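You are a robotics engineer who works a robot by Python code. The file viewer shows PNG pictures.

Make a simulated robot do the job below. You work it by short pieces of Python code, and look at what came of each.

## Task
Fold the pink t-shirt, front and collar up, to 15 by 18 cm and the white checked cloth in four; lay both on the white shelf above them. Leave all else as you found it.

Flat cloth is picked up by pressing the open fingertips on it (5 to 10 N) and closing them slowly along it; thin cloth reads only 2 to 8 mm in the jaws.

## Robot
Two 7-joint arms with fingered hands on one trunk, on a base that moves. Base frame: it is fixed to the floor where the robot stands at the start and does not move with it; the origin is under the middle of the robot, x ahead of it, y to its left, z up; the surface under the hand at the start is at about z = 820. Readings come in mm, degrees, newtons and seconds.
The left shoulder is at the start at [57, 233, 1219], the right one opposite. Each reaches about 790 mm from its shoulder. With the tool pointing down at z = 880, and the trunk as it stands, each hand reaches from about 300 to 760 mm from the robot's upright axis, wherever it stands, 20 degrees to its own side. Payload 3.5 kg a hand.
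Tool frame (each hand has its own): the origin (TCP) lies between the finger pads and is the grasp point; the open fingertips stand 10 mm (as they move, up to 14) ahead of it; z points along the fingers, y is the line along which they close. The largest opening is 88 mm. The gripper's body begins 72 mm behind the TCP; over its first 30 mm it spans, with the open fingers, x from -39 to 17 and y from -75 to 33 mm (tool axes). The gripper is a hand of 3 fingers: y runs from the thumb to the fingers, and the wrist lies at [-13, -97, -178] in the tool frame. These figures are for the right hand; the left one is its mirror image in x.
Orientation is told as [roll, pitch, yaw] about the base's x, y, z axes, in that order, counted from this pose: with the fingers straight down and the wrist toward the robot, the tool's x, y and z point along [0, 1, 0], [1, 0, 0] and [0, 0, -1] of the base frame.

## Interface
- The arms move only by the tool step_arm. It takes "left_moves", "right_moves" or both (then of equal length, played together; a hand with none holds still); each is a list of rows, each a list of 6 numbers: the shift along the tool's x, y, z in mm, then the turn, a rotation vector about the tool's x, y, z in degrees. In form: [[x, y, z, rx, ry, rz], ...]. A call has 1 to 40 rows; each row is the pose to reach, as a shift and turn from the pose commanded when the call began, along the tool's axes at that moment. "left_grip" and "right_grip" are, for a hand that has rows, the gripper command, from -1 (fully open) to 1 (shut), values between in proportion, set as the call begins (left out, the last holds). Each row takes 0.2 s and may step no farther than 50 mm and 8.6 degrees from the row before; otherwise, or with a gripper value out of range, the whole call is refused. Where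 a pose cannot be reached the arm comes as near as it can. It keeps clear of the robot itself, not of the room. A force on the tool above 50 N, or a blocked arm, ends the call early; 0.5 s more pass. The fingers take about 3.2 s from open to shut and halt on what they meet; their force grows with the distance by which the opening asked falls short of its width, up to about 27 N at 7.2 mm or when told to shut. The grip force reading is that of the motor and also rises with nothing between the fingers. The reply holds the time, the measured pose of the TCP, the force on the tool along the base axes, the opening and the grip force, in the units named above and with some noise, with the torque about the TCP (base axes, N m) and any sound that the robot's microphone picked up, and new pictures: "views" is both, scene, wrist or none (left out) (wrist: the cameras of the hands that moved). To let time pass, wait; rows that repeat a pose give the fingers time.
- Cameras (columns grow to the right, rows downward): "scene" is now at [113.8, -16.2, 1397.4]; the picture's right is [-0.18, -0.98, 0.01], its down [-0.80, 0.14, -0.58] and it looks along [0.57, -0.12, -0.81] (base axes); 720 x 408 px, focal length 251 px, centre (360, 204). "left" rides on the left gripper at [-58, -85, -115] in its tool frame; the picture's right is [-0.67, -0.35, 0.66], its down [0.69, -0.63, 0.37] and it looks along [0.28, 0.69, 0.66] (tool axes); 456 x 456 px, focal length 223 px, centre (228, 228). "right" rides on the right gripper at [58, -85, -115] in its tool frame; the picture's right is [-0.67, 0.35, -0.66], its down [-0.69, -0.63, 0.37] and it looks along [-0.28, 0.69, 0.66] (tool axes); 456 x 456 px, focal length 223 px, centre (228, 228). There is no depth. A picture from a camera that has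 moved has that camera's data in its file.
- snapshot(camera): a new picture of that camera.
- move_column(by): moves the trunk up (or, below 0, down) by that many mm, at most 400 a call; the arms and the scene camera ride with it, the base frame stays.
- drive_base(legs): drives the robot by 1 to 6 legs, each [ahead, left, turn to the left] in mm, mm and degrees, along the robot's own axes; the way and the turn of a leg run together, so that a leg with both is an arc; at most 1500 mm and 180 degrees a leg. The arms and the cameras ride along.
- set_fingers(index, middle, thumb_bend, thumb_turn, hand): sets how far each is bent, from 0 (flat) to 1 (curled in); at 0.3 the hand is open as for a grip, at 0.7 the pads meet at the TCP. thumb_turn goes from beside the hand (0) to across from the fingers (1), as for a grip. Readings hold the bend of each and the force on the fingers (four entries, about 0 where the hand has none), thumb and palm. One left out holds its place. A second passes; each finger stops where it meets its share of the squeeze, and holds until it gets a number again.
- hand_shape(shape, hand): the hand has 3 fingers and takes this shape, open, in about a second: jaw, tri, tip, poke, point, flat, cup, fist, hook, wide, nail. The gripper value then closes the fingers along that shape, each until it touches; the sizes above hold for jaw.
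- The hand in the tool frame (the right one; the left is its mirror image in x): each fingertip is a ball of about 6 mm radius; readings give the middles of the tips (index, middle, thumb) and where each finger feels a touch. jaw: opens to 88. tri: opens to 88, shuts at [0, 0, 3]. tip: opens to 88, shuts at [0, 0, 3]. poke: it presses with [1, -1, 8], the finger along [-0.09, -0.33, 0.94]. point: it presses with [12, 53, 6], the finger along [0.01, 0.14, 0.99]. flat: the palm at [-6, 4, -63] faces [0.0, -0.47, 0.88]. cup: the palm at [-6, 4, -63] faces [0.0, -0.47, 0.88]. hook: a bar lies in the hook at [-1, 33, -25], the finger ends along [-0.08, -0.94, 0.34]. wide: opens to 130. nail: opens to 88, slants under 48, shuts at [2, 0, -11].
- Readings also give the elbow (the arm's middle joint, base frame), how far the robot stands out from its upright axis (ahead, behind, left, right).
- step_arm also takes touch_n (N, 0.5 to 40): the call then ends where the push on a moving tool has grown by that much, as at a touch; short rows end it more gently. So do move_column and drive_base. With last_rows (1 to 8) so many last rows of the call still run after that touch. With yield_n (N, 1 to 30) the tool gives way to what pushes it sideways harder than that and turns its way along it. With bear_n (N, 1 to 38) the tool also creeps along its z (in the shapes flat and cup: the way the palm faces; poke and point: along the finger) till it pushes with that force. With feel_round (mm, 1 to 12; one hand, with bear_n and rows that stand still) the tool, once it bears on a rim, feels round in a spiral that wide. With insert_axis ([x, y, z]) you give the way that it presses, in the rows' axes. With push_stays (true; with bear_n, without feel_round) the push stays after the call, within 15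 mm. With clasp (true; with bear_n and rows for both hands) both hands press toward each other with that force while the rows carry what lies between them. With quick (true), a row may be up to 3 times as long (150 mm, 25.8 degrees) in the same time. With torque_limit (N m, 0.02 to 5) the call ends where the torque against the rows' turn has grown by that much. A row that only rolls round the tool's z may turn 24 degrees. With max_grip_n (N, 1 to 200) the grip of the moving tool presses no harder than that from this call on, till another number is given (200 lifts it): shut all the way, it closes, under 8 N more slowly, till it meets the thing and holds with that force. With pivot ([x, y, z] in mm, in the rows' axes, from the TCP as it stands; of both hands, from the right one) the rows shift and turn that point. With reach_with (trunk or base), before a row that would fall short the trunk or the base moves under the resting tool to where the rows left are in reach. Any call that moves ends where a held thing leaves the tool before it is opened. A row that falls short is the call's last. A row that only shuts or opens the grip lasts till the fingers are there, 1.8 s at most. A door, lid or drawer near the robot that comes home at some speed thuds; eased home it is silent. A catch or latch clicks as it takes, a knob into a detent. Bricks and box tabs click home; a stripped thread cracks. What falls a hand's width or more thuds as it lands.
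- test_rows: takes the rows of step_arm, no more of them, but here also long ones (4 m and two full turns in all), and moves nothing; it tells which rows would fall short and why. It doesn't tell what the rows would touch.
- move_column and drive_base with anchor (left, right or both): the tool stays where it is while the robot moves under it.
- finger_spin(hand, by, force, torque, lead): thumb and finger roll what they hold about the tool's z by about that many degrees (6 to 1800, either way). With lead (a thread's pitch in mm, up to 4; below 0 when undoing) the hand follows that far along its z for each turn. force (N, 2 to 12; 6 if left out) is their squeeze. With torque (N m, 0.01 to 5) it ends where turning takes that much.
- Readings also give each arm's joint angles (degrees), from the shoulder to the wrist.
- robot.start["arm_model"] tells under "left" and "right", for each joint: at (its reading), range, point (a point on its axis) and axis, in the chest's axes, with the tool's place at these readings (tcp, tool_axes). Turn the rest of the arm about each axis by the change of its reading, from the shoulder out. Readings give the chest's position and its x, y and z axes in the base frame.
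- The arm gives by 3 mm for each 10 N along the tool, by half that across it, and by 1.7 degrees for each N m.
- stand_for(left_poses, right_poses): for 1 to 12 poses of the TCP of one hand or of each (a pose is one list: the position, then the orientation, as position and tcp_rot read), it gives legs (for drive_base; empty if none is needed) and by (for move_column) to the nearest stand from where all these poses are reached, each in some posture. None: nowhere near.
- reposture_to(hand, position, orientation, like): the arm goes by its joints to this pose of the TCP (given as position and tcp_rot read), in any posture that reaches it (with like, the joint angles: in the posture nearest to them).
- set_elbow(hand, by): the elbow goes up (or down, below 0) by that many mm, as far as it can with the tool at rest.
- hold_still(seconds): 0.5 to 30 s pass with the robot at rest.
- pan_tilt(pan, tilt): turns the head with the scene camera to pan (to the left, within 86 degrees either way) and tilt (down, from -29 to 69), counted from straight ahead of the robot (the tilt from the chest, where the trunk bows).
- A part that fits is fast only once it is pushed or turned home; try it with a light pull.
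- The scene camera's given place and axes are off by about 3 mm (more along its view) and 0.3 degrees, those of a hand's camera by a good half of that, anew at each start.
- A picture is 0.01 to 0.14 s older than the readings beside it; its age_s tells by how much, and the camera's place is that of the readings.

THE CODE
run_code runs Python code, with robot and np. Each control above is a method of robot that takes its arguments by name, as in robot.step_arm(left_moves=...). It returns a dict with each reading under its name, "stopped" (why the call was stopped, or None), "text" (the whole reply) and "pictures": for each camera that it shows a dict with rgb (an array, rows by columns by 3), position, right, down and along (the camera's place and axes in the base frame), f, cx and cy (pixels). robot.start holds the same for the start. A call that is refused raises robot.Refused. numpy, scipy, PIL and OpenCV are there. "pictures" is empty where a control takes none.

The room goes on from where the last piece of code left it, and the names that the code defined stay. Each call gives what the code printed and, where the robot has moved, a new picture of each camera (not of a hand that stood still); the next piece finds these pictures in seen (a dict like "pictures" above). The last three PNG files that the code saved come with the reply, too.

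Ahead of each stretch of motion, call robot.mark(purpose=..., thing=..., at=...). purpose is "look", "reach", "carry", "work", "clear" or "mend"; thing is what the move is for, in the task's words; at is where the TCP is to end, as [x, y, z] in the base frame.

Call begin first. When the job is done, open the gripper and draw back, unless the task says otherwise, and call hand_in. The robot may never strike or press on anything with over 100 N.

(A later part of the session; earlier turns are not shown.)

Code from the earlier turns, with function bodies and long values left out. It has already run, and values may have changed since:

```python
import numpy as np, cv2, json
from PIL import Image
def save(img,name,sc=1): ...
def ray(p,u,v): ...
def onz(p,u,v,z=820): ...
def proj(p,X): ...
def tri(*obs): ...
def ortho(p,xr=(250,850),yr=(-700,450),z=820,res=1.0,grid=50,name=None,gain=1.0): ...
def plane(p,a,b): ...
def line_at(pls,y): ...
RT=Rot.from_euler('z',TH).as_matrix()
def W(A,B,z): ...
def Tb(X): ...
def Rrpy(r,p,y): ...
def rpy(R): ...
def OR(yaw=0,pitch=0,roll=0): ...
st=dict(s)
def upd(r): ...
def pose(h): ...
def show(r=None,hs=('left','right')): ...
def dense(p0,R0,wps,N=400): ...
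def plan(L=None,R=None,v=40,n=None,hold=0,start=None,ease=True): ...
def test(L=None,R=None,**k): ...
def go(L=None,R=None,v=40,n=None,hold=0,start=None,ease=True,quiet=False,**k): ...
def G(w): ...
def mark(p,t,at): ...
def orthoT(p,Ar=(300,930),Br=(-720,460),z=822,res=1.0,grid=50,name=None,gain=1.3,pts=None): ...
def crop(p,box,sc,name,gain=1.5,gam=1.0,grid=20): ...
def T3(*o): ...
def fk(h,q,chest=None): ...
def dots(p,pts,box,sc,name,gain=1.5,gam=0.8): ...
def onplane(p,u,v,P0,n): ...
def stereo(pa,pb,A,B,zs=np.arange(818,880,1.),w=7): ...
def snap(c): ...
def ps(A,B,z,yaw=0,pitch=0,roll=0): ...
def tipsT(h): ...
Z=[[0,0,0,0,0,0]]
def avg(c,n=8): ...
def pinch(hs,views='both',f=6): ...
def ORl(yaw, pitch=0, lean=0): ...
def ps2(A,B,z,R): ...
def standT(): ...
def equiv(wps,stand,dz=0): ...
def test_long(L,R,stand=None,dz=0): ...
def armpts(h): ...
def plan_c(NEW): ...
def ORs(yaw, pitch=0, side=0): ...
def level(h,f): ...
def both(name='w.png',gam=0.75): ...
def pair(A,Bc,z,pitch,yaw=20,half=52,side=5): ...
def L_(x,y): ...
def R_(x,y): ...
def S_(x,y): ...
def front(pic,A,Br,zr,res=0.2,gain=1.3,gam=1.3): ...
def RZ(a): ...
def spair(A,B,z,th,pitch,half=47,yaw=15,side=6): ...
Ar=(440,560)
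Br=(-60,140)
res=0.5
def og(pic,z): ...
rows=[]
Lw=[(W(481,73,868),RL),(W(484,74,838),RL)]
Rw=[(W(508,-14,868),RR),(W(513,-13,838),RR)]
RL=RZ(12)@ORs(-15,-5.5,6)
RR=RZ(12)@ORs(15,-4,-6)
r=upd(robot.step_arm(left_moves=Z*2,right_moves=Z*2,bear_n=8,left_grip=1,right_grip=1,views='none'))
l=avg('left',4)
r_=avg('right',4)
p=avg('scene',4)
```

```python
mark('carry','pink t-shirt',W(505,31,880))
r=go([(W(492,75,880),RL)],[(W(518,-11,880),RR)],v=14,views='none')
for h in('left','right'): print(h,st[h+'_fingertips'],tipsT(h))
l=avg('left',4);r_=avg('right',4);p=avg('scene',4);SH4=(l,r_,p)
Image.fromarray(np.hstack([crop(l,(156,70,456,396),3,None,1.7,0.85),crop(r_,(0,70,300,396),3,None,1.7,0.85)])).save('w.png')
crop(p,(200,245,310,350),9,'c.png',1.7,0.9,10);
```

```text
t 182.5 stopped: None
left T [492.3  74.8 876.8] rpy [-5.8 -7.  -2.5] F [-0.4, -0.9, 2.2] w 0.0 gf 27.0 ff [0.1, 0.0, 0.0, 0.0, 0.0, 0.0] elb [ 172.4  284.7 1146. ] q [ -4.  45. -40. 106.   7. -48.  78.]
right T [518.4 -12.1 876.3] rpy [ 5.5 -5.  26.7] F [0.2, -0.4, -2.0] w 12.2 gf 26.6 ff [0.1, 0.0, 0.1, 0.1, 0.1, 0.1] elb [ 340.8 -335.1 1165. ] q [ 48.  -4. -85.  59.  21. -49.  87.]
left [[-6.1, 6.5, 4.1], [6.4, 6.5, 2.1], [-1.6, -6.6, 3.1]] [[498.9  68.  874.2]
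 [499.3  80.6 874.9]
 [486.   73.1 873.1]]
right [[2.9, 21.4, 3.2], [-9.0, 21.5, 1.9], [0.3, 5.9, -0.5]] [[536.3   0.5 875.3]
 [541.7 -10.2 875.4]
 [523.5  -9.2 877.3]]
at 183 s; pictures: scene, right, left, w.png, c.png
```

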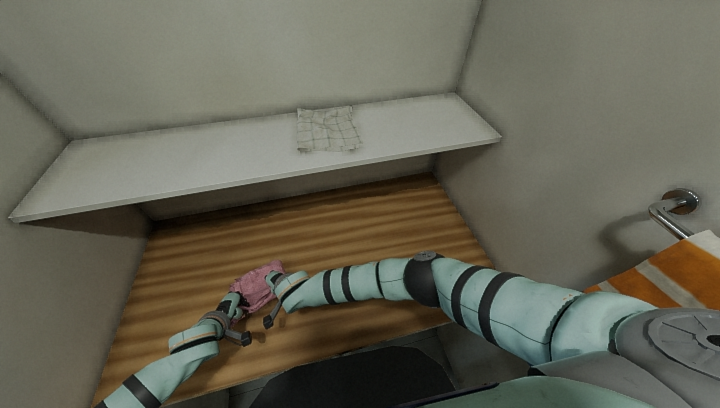

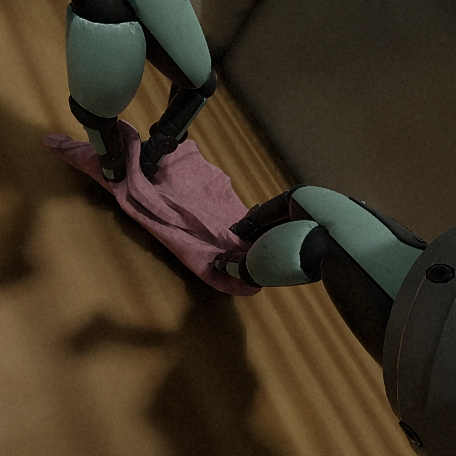

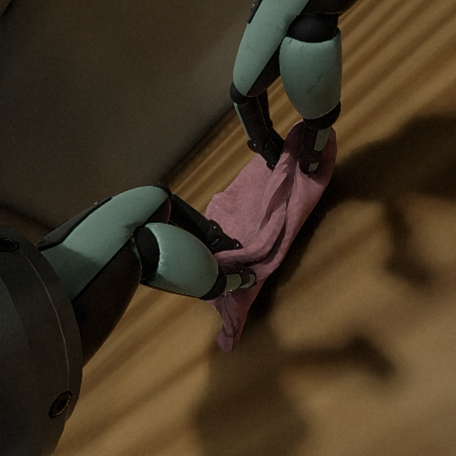

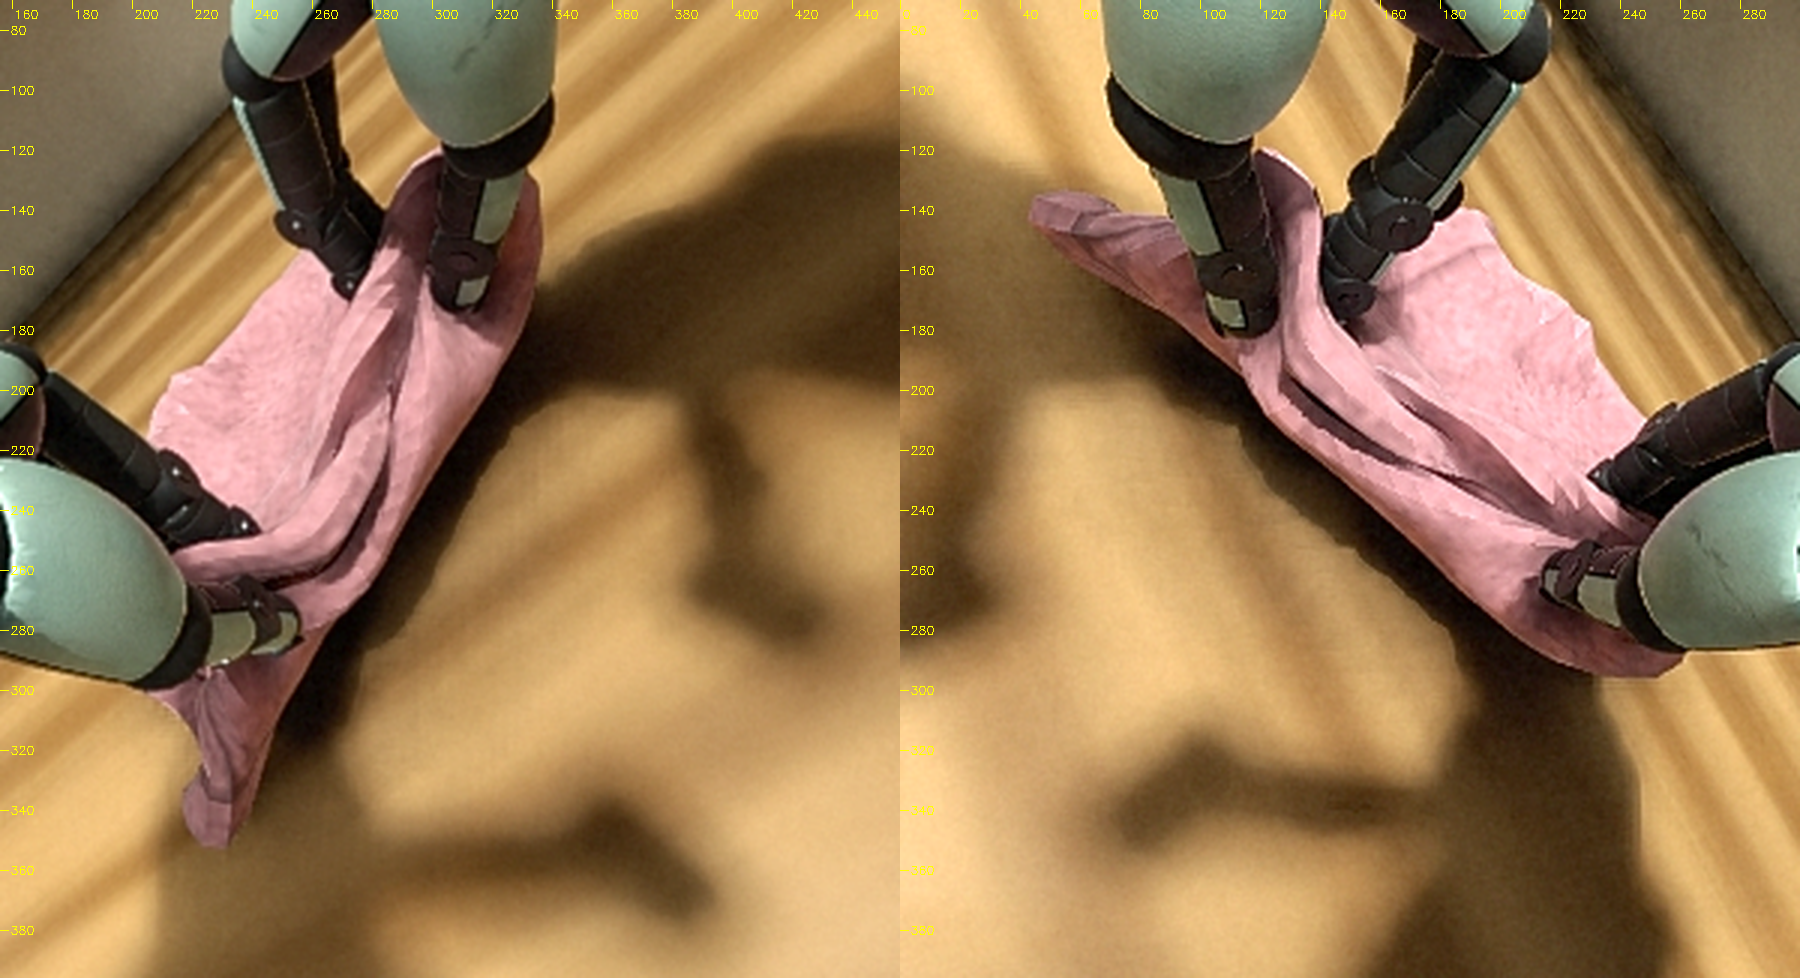

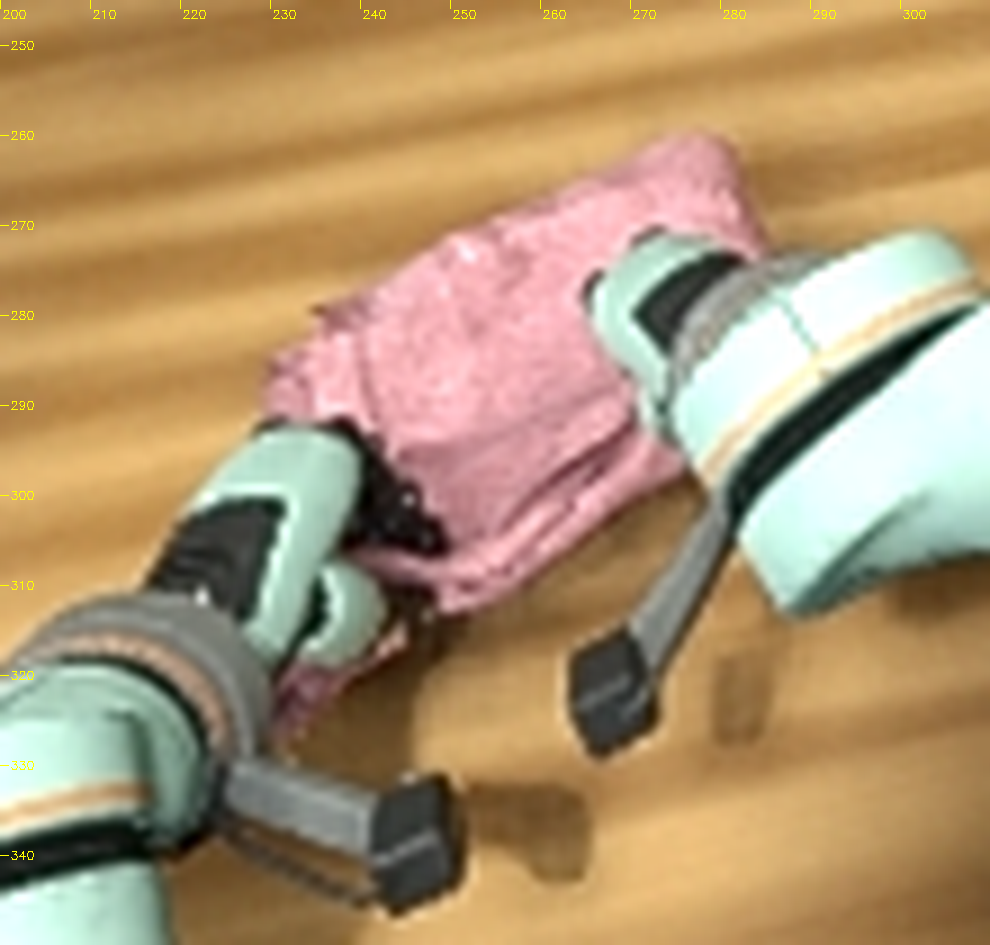

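```python
Lw=[(W(530,62,940),ORs(-7,-5,6)),(W(568,38,1000),ORs(-11,-5,6)),(W(580,20,1060),ORs(-14,-5,6))]
Rw=[(W(546,-26,936),ORs(21,-4,-6)),(W(568,-52,993),ORs(15,-4,-6)),(W(566,-69,1052),ORs(12,-4,-6))]
r=test(Lw,Rw,v=22)
if 'every row' in r['text']:
    mark('carry','pink t-shirt',W(573,-25,1056))
    r=go(Lw,Rw,v=22,views='none')
    for h in('left','right'): print(h,st[h+'_fingertips'],tipsT(h))
    l=avg('left',4);r_=avg('right',4);p=avg('scene',4);SH5=(l,r_,p)
    Image.fromarray(np.hstack([crop(l,(156,70,456,426),3,None,1.5,0.85),crop(r_,(0,70,300,426),3,None,1.5,0.85)])).save('w.png')
    crop(p,(200,190,330,310),8,'c.png',1.5,0.9,10);
```

```text
every row is in reach
left fingertips at the last pose, as now bent (base frame): [[583.0, -55.0, 1057.0], [587.0, -43.0, 1058.0], [572.0, -46.0, 1056.0]]
right fingertips at the last pose, as now bent (base frame): [[575.0, -130.0, 1052.0], [576.0, -142.0, 1051.0], [561.0, -134.0, 1053.0]]
t 185.2 stopped: None
left T [ 580.6   20.3 1059.9] rpy [ -5.9  -6.2 -13.1] F [-1.5, -0.1, 0.9] w 0.0 gf 26.9 ff [0.0, 0.0, 0.1, 0.1, 0.0, 0.1] elb [ 299.1  303.4 1217. ] q [ 23.  56. -39. 120.  49. -72.  73.]
right T [ 566.1  -69.4 1052.2] rpy [ 5.9 -5.4 11.6] F [-0.3, 0.6, -0.7] w 12.2 gf 27.4 ff [0.1, 0.0, 0.1, 0.0, 0.1, 0.1] elb [ 390.9 -402.7 1218. ] q [ 57.  12. -70.  92.  44. -88. 101.]
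left [[-4.8, 5.7, 4.1], [6.4, 6.5, 2.1], [-1.6, -6.6, 3.1]] [[ 585.3   13.8 1057. ]
 [ 588.6   24.7 1057.9]
 [ 574.1   19.8 1056.3]]
right [[2.9, 21.4, 3.2], [-9.0, 22.3, 3.2], [-0.3, 7.0, -0.1]] [[ 586.6  -61.9 1051.3]
 [ 590.   -73.3 1050.2]
 [ 573.   -68.3 1052.9]]
at 185 s; pictures: scene, right, left, w.png, c.png
```

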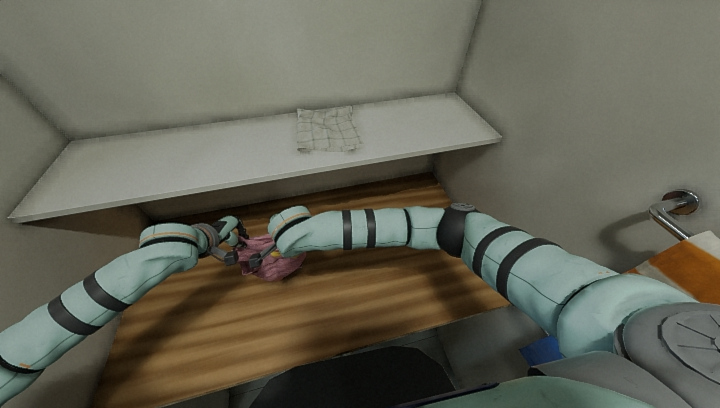

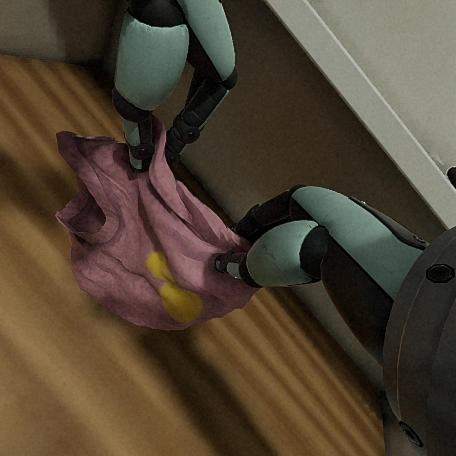

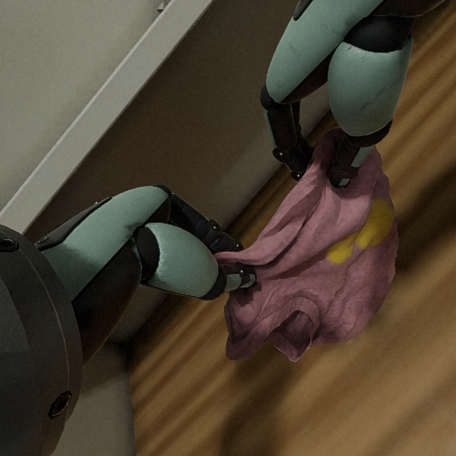

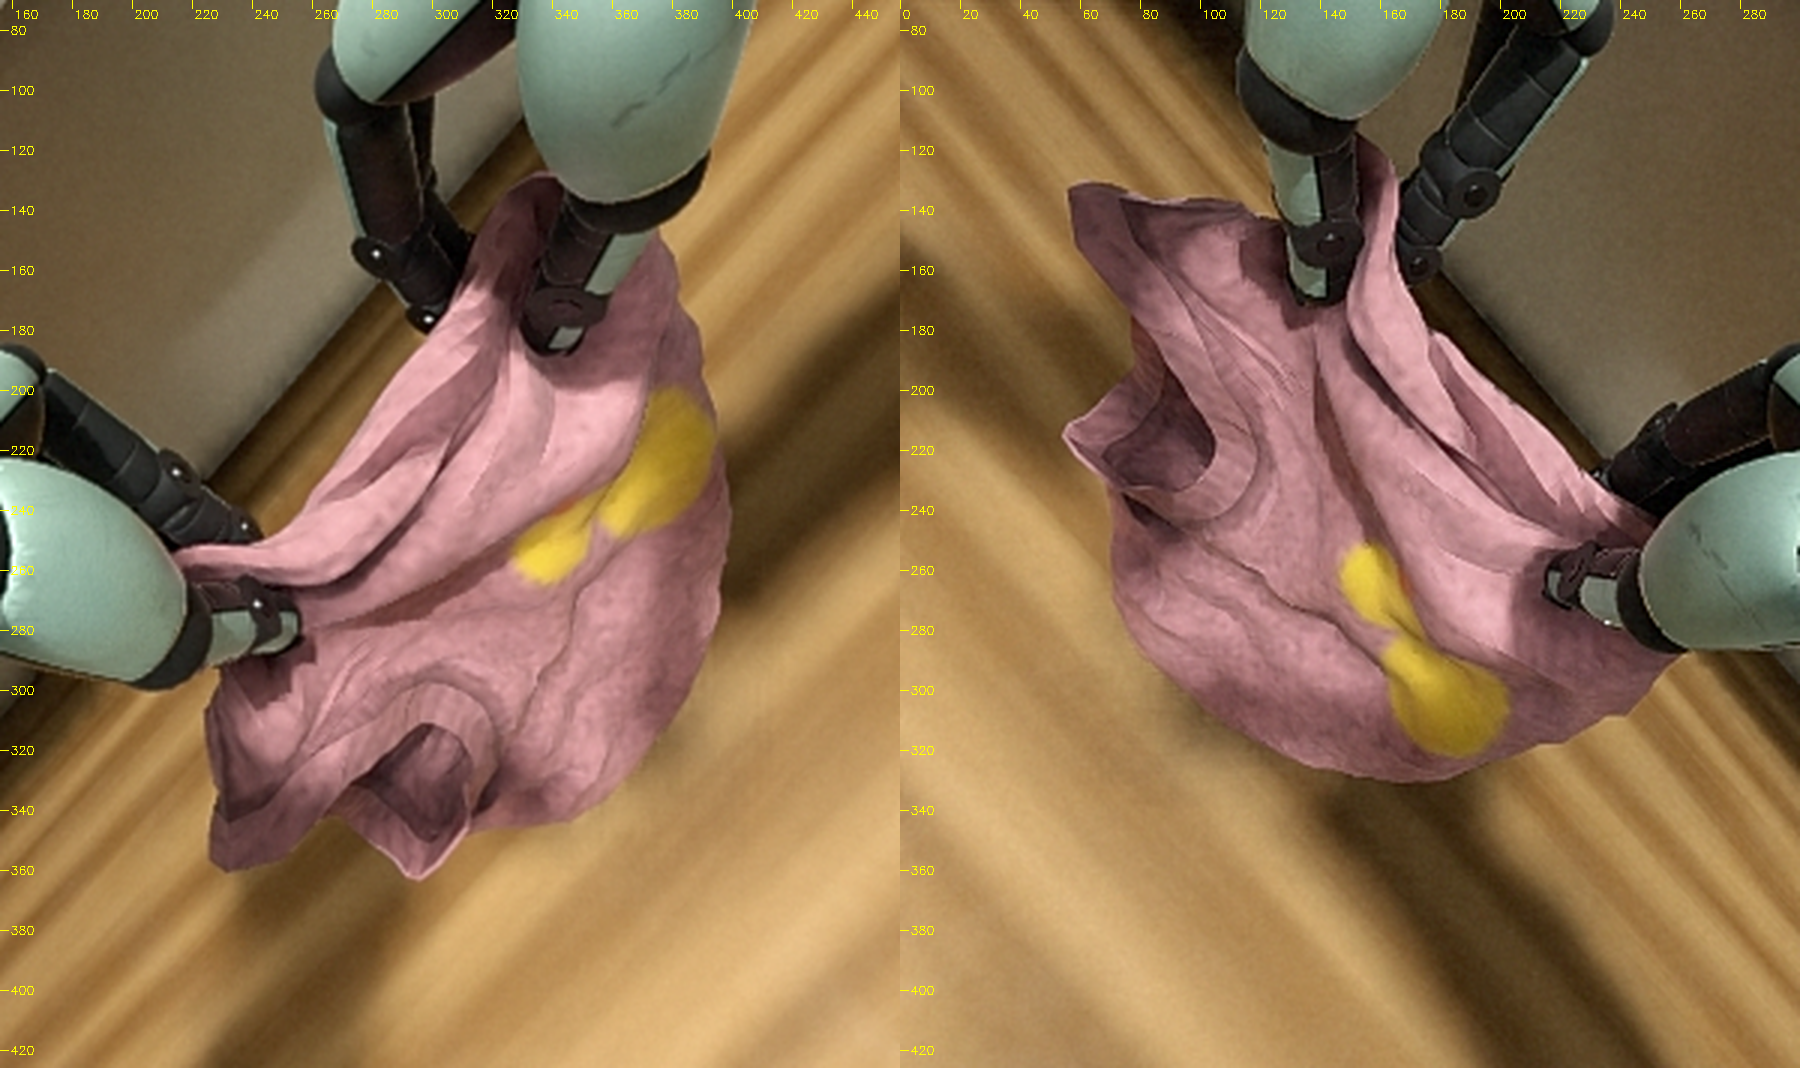

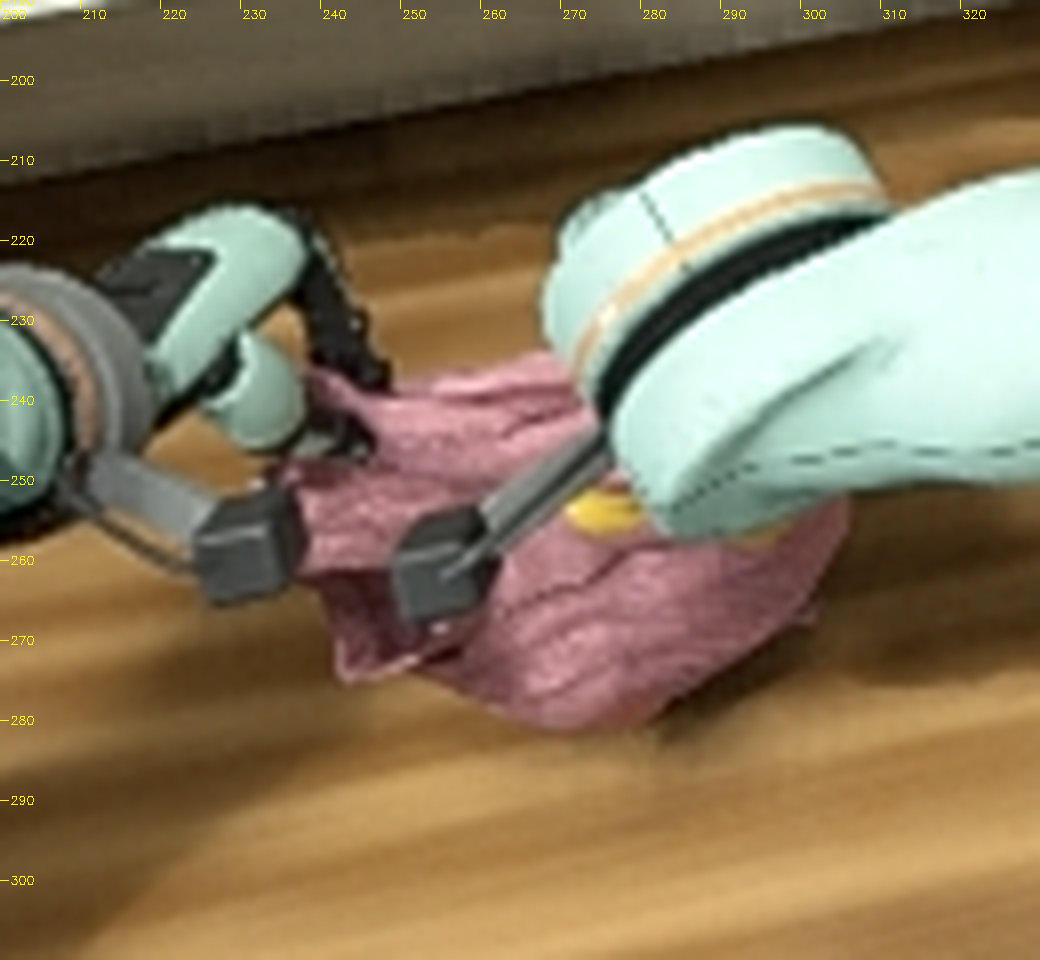

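```python
def L_(x,y): return (l,156+x/3,70+y/3)
def R_(x,y): return (r_,(x-900)/3,70+y/3)
def S_(x,y): return (p,200+x/8,190+y/8)
for nm,o in dict(tipN=(L_(225,868),R_(1070,187)),tipF=(L_(417,880),R_(1063,433),S_(343,680)),neck=(L_(468,740),R_(1213,465)),
  pr1=(L_(548,555),R_(1363,577),S_(600,512)),pr2=(L_(665,462),R_(1450,700)),waist=(L_(600,525),R_(1395,640))).items():
    print(nm,*T3(*o))
for q in (l,r_,p):
    print(Tb(q['position']))
# silhouette bottom, on planes A=560..600
for x,y in[(430,690),(560,730),(680,700),(815,620),(850,520)]:
    _,u,v=S_(x,y)
    d=np.array(p['along'])+(u-p['cx'])/p['f']*np.array(p['right'])+(v-p['cy'])/p['f']*np.array(p['down'])
    o=Tb(p['position']);d=Tb(d)
    print((x,y),[np.round(o+d*(A-o[0])/d[0]) for A in(550,570,590)])
```

```text
tipN [ 554.1   65.8 1038.7] [0.9, 0.9]
tipF [558.9  58.1 946.5] [1.2, 1.1, 0.5]
neck [ 552.4   10.5 1003.5] [3.7, 3.7]
pr1 [570.7 -37.8 994.6] [1.3, 1.8, 1.3]
pr2 [567.  -78.3 989.1] [1.9, 1.9]
waist [570.3 -55.4 984.8] [1.2, 1.2]
[ 474.8   -2.8 1170.5]
[ 463.4  -44.3 1164.3]
[ 195.7 -170.8 1580. ]
(430, 690) [array([550.,  31., 943.]), array([570.,  42., 907.]), array([590.,  53., 871.])]
(560, 730) [array([550.,   1., 894.]), array([570.,  11., 855.]), array([590.,  20., 816.])]
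(680, 700) [array([550., -41., 895.]), array([570., -34., 856.]), array([590., -27., 817.])]
(815, 620) [array([550., -96., 930.]), array([570., -92., 893.]), array([590., -87., 857.])]
(850, 520) [array([ 550., -118.,  991.]), array([ 570., -115.,  957.]), array([ 590., -112.,  924.])]
at 185 s; pictures: none, as the robot has not moved
```

```python
rows=[]
for A in(535,555,575):
    rows.append(np.hstack([front(q,A,(-160,100),(840,1090),0.62,1.7,0.9) for q in(l,r_,p)]))
Image.fromarray(np.vstack(rows)).save('f.png')
```

```text
at 185 s; pictures: f.png
```

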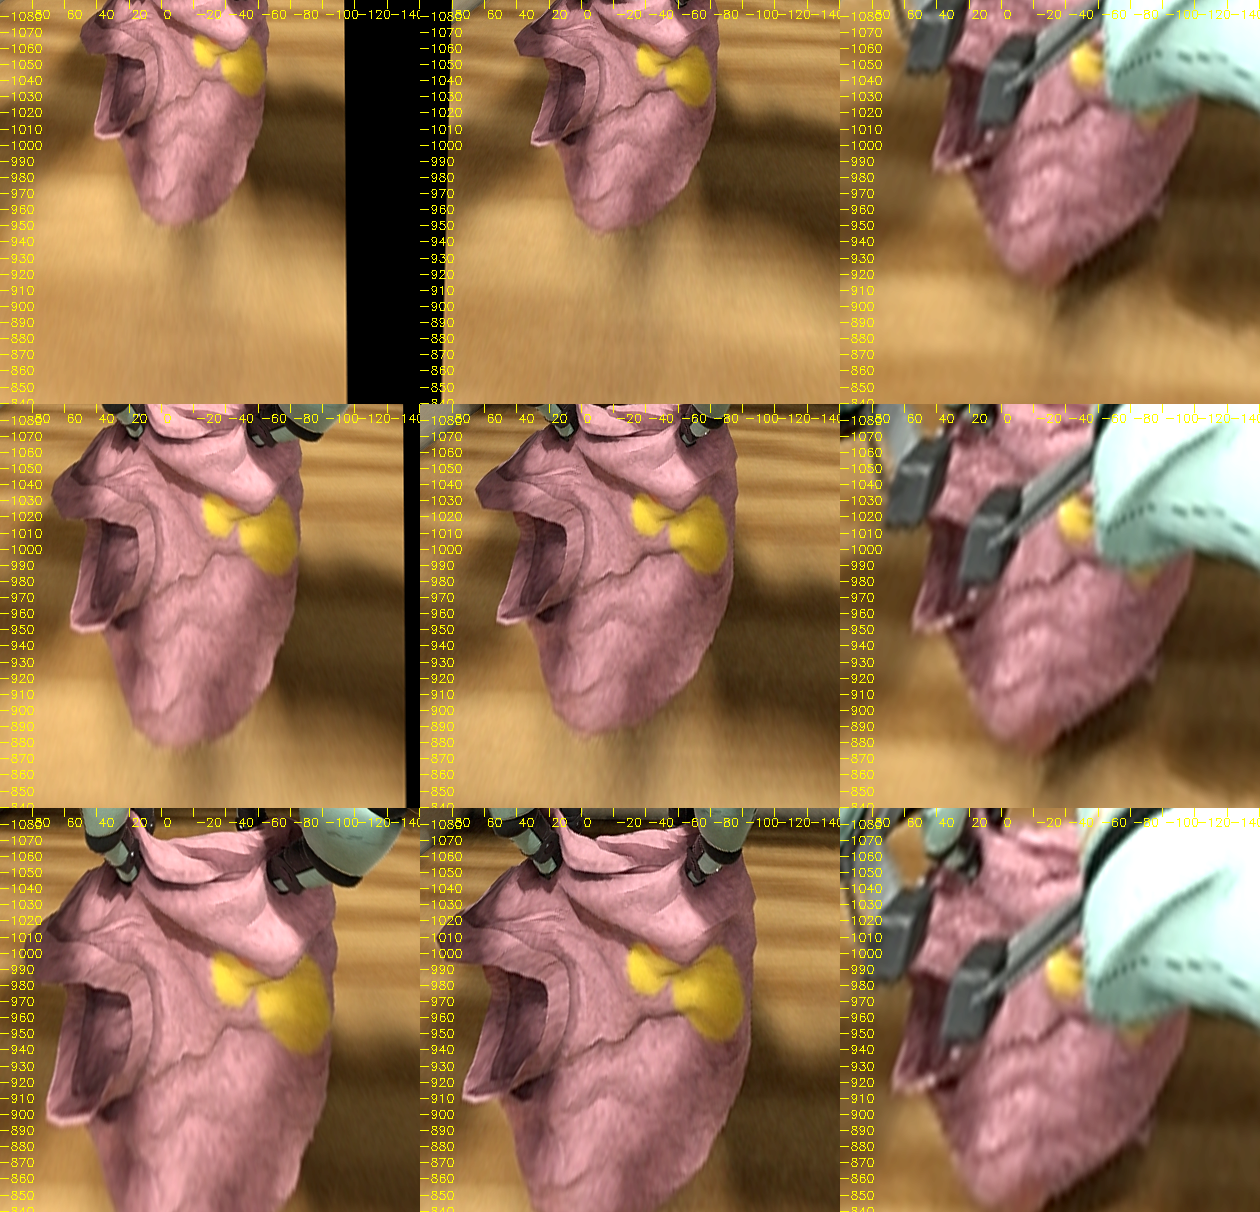

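```python
def ppair(A,z,pitch,BL=3,BR=-90,dA=-3,dz=-5,yl=-15,yr=12):
    Rl=ORs(yl,pitch,6);Rr=ORs(yr,pitch,-6)
    return (W(A,BL,z),Rl),(W(A+dA,BR,z+dz)-Rr@np.array([-2,14.5,0]),Rr)
wp=[ppair(590,1180,-8,8,-83),ppair(603,1310,-15),ppair(642,1374,-20),ppair(700,1380,-20),ppair(734,1368,-20)]
wp2=[ppair(745,1330,-20),ppair(788,1292,-22,dA=-5),ppair(828,1250,-25,dA=-7,dz=-3),ppair(848,1206,-28,dA=-8,dz=0)]
r=test([w[0] for w in wp+wp2],[w[1] for w in wp+wp2],v=32)
if 'every row' in r['text']:
    mark('carry','pink t-shirt',W(727,-45,1365))
    r=go([w[0] for w in wp],[w[1] for w in wp],v=32,views='none')
    for h in('left','right'): print(h,st[h+'_fingertips'],tipsT(h))
    l=avg('left',4);r_=avg('right',4);p=avg('scene',4);SH6=(l,r_,p)
    Image.fromarray(np.hstack([crop(l,(156,70,456,456),3,None,1.3,0.9),crop(r_,(0,70,300,456),3,None,1.3,0.9)])).save('w.png')
    crop(p,(180,40,380,200),6,'c.png',1.2,0.9,10);
```

```text
every row is in reach
left fingertips at the last pose, as now bent (base frame): [[847.0, -103.0, 1207.0], [850.0, -91.0, 1207.0], [837.0, -95.0, 1201.0]]
right fingertips at the last pose, as now bent (base frame): [[831.0, -182.0, 1206.0], [833.0, -194.0, 1206.0], [818.0, -187.0, 1202.0]]
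t 189.9 stopped: None
left T [ 732.8    2.2 1367.9] rpy [ -6.  -21.5 -13. ] F [0.3, -1.6, 0.4] w 0.0 gf 26.7 ff [0.0, 0.0, 0.1, 0.1, 0.1, 0.1] elb [ 422.2  249.2 1349. ] q [ 64.  54. -29.  98.  77. -86.  63.]
right T [ 718.6  -90.4 1358.1] rpy [  6.4 -20.6   9.9] F [0.3, 0.9, -1.2] w 12.2 gf 27.0 ff [0.0, 0.0, 0.1, 0.0, 0.0, 0.0] elb [ 441.6 -379.8 1375. ] q [ 86.  14. -45.  74.  60. -89.  80.]
left [[-5.3, 5.6, 5.2], [6.7, 6.2, 3.6], [-0.7, -5.8, 3.2]] [[ 738.2   -5.  1365.7]
 [ 741.4    6.7 1366.2]
 [ 728.4    2.2 1362.9]]
right [[2.9, 21.4, 3.2], [-9.0, 22.3, 3.2], [-1.0, 6.7, -0.7]] [[ 738.7  -83.6 1363. ]
 [ 742.   -95.  1362. ]
 [ 724.7  -90.4 1361. ]]
at 190 s; pictures: scene, right, left, w.png, c.png
```

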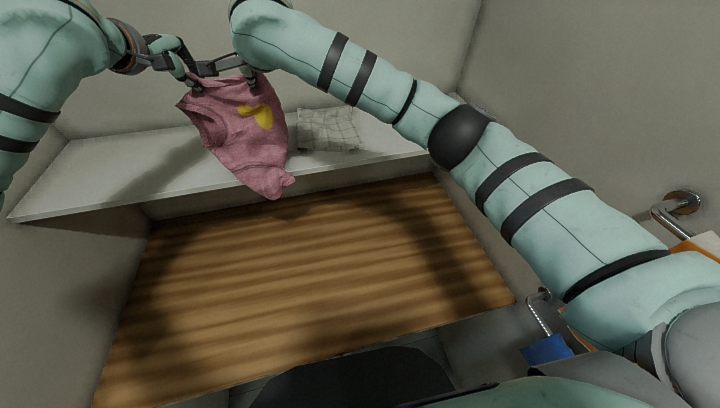

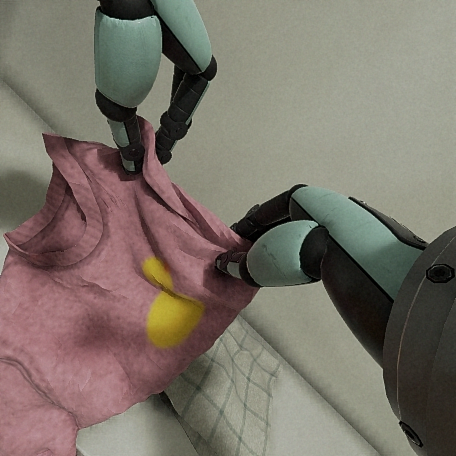

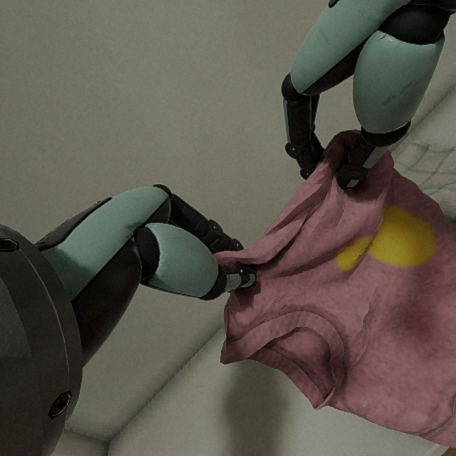

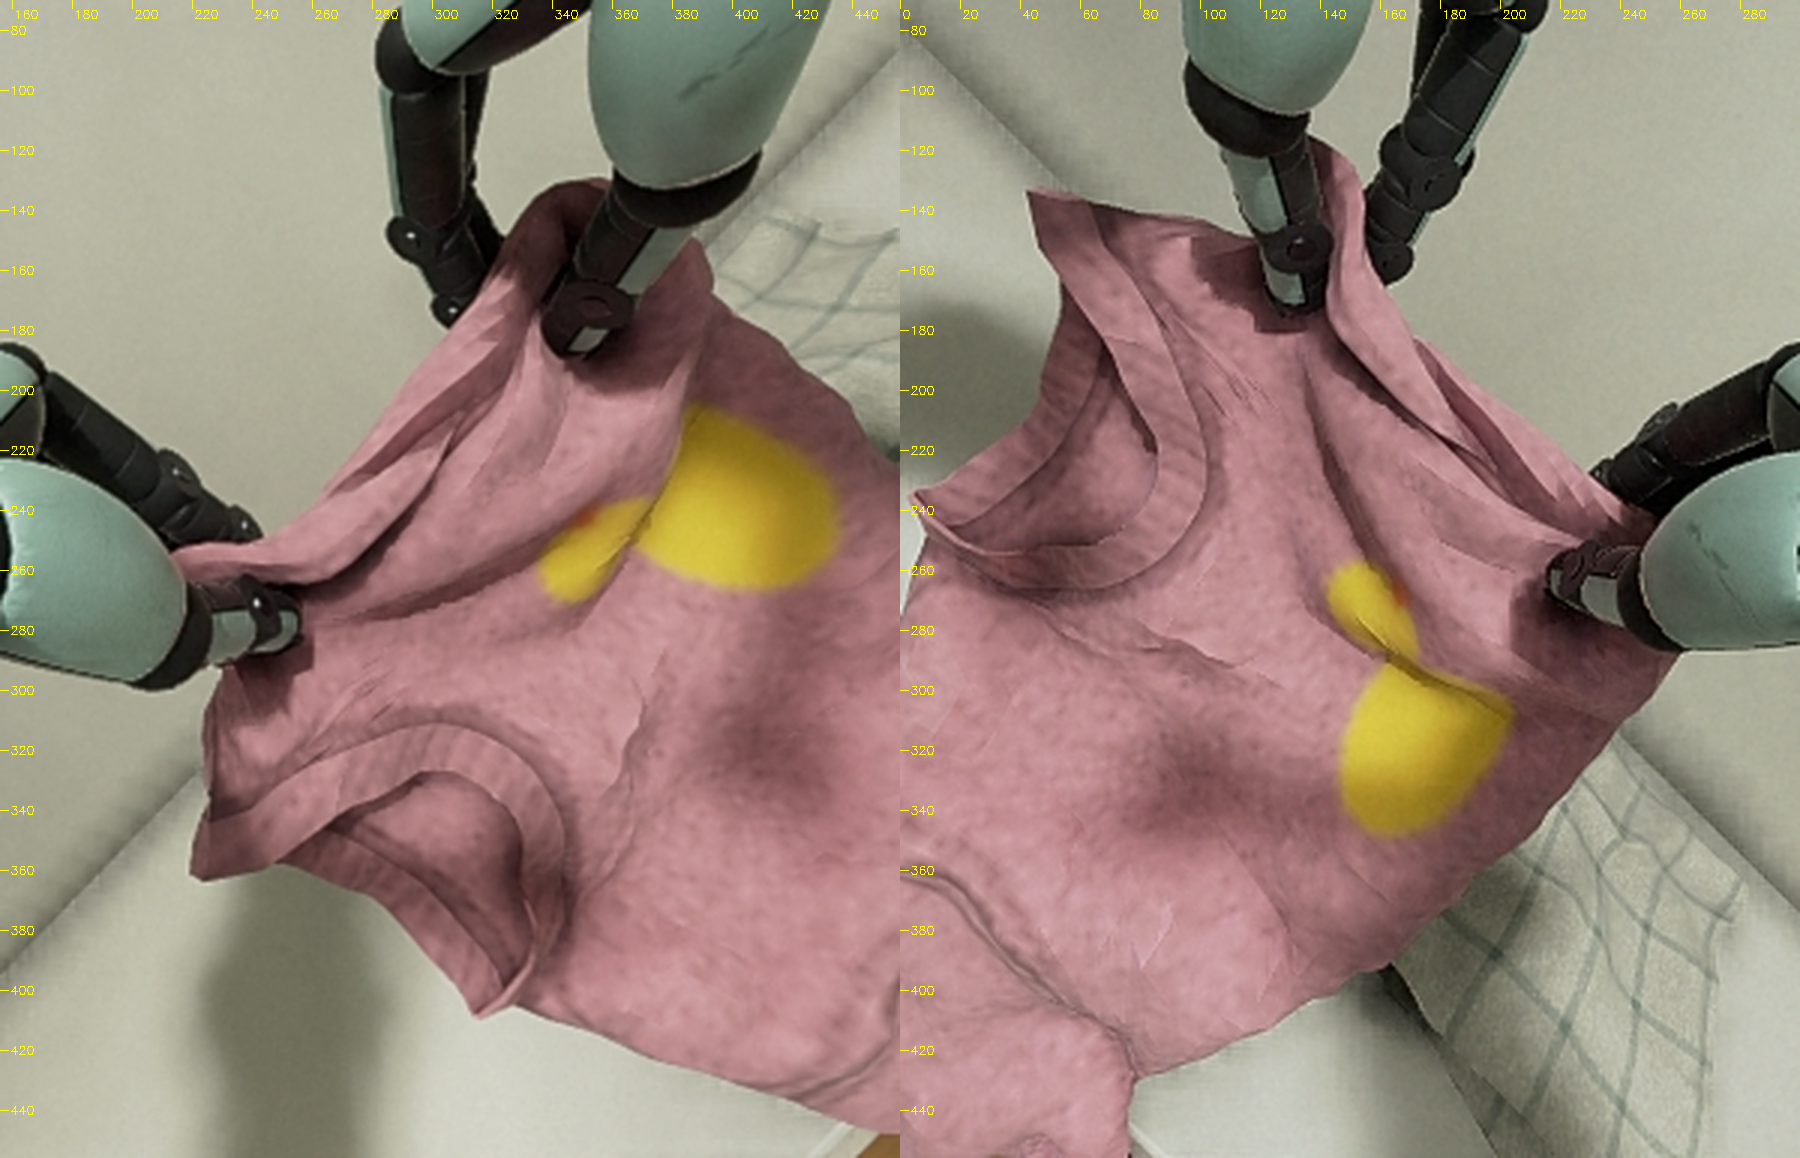

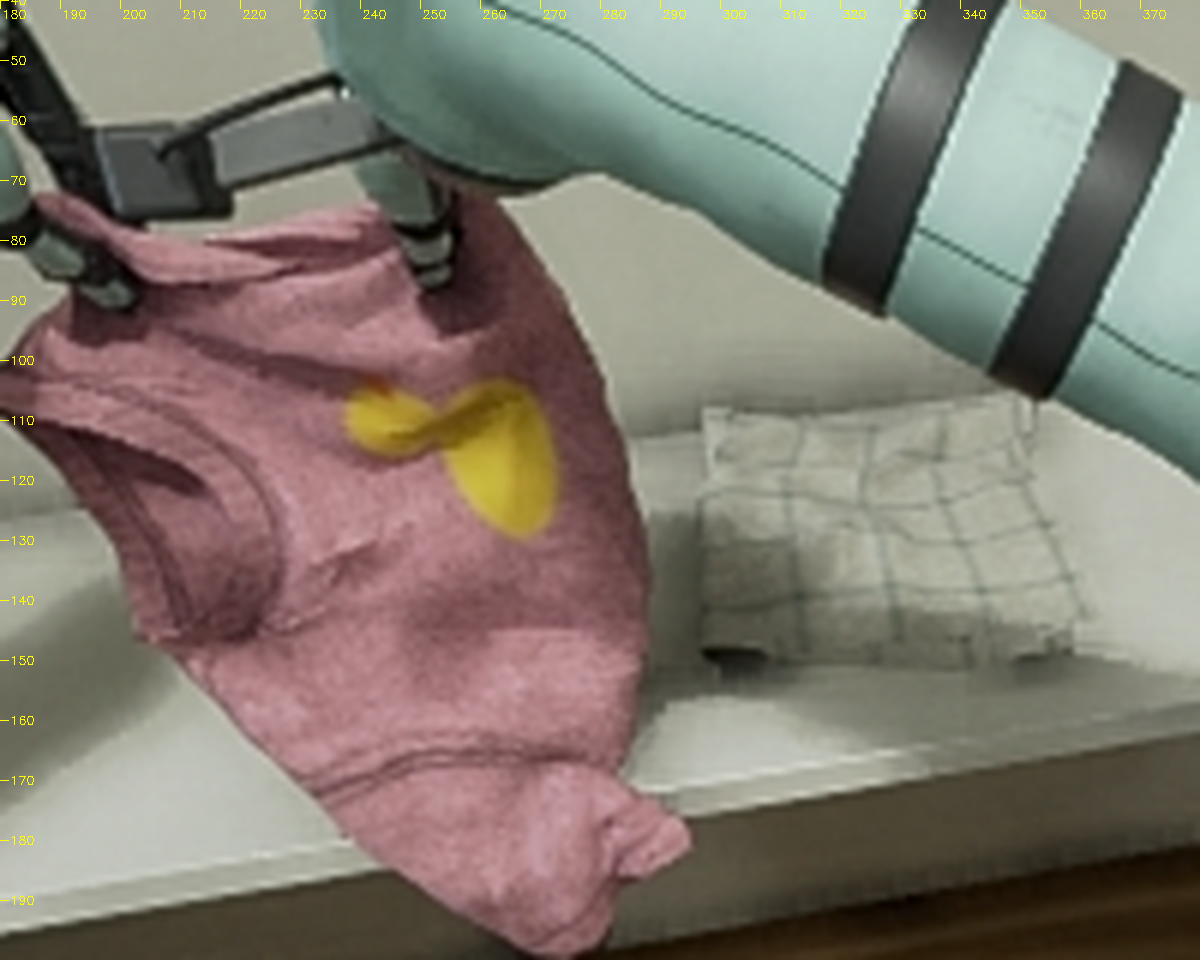

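```python
l=avg('left',8);r_=avg('right',8);p=avg('scene',10);SH6=(l,r_,p)
def L_(x,y): return (l,156+x/3,70+y/3)
def R_(x,y): return (r_,(x-900)/3,70+y/3)
def S_(x,y): return (p,180+x/6,40+y/6)
for nm,o in dict(tipN=(L_(193,878),R_(1029,190)),tipF=(L_(478,1018),R_(912,492),S_(135,637)),neck=(L_(565,810),R_(1205,500),S_(283,540)),
  pr1=(L_(575,565),R_(1365,600),S_(385,425)),pr2=(L_(790,570),R_(1385,835),S_(525,537)),armpit=(R_(1137,1075),S_(622,772)),seamL=(L_(775,1088),S_(325,800)),
  ).items():
    print(nm,*T3(*o))
rows=[]
for A in(680,705,730):
    rows.append(np.hstack([front(q,A,(-170,110),(1100,1400),0.72,1.4,0.9) for q in(l,r_,p)]))
Image.fromarray(np.vstack(rows)).save('f.png')
crop(r_,(0,260,280,456),5,'r.png',1.5,0.85)
crop(p,(215,120,315,210),11,'c.png',1.3,0.9,10);
```

```text
tipN [ 712.5   51.6 1342.1] [0.5, 0.5]
tipF [ 700.4   37.9 1258.9] [1.1, 1.4, 0.3]
neck [ 712.2  -15.3 1289.1] [10.9, 17.4, 8.4]
pr1 [ 728.6  -60.7 1308.8] [1.5, 1.3, 0.8]
pr2 [ 712.  -101.3 1270.5] [4.0, 7.5, 3.8]
armpit [ 677.3 -109.4 1182.6] [1.4, 1.4]
seamL [ 677.5   -1.2 1192.4] [1.6, 1.6]
at 191 s; pictures: f.png, r.png, c.png
```

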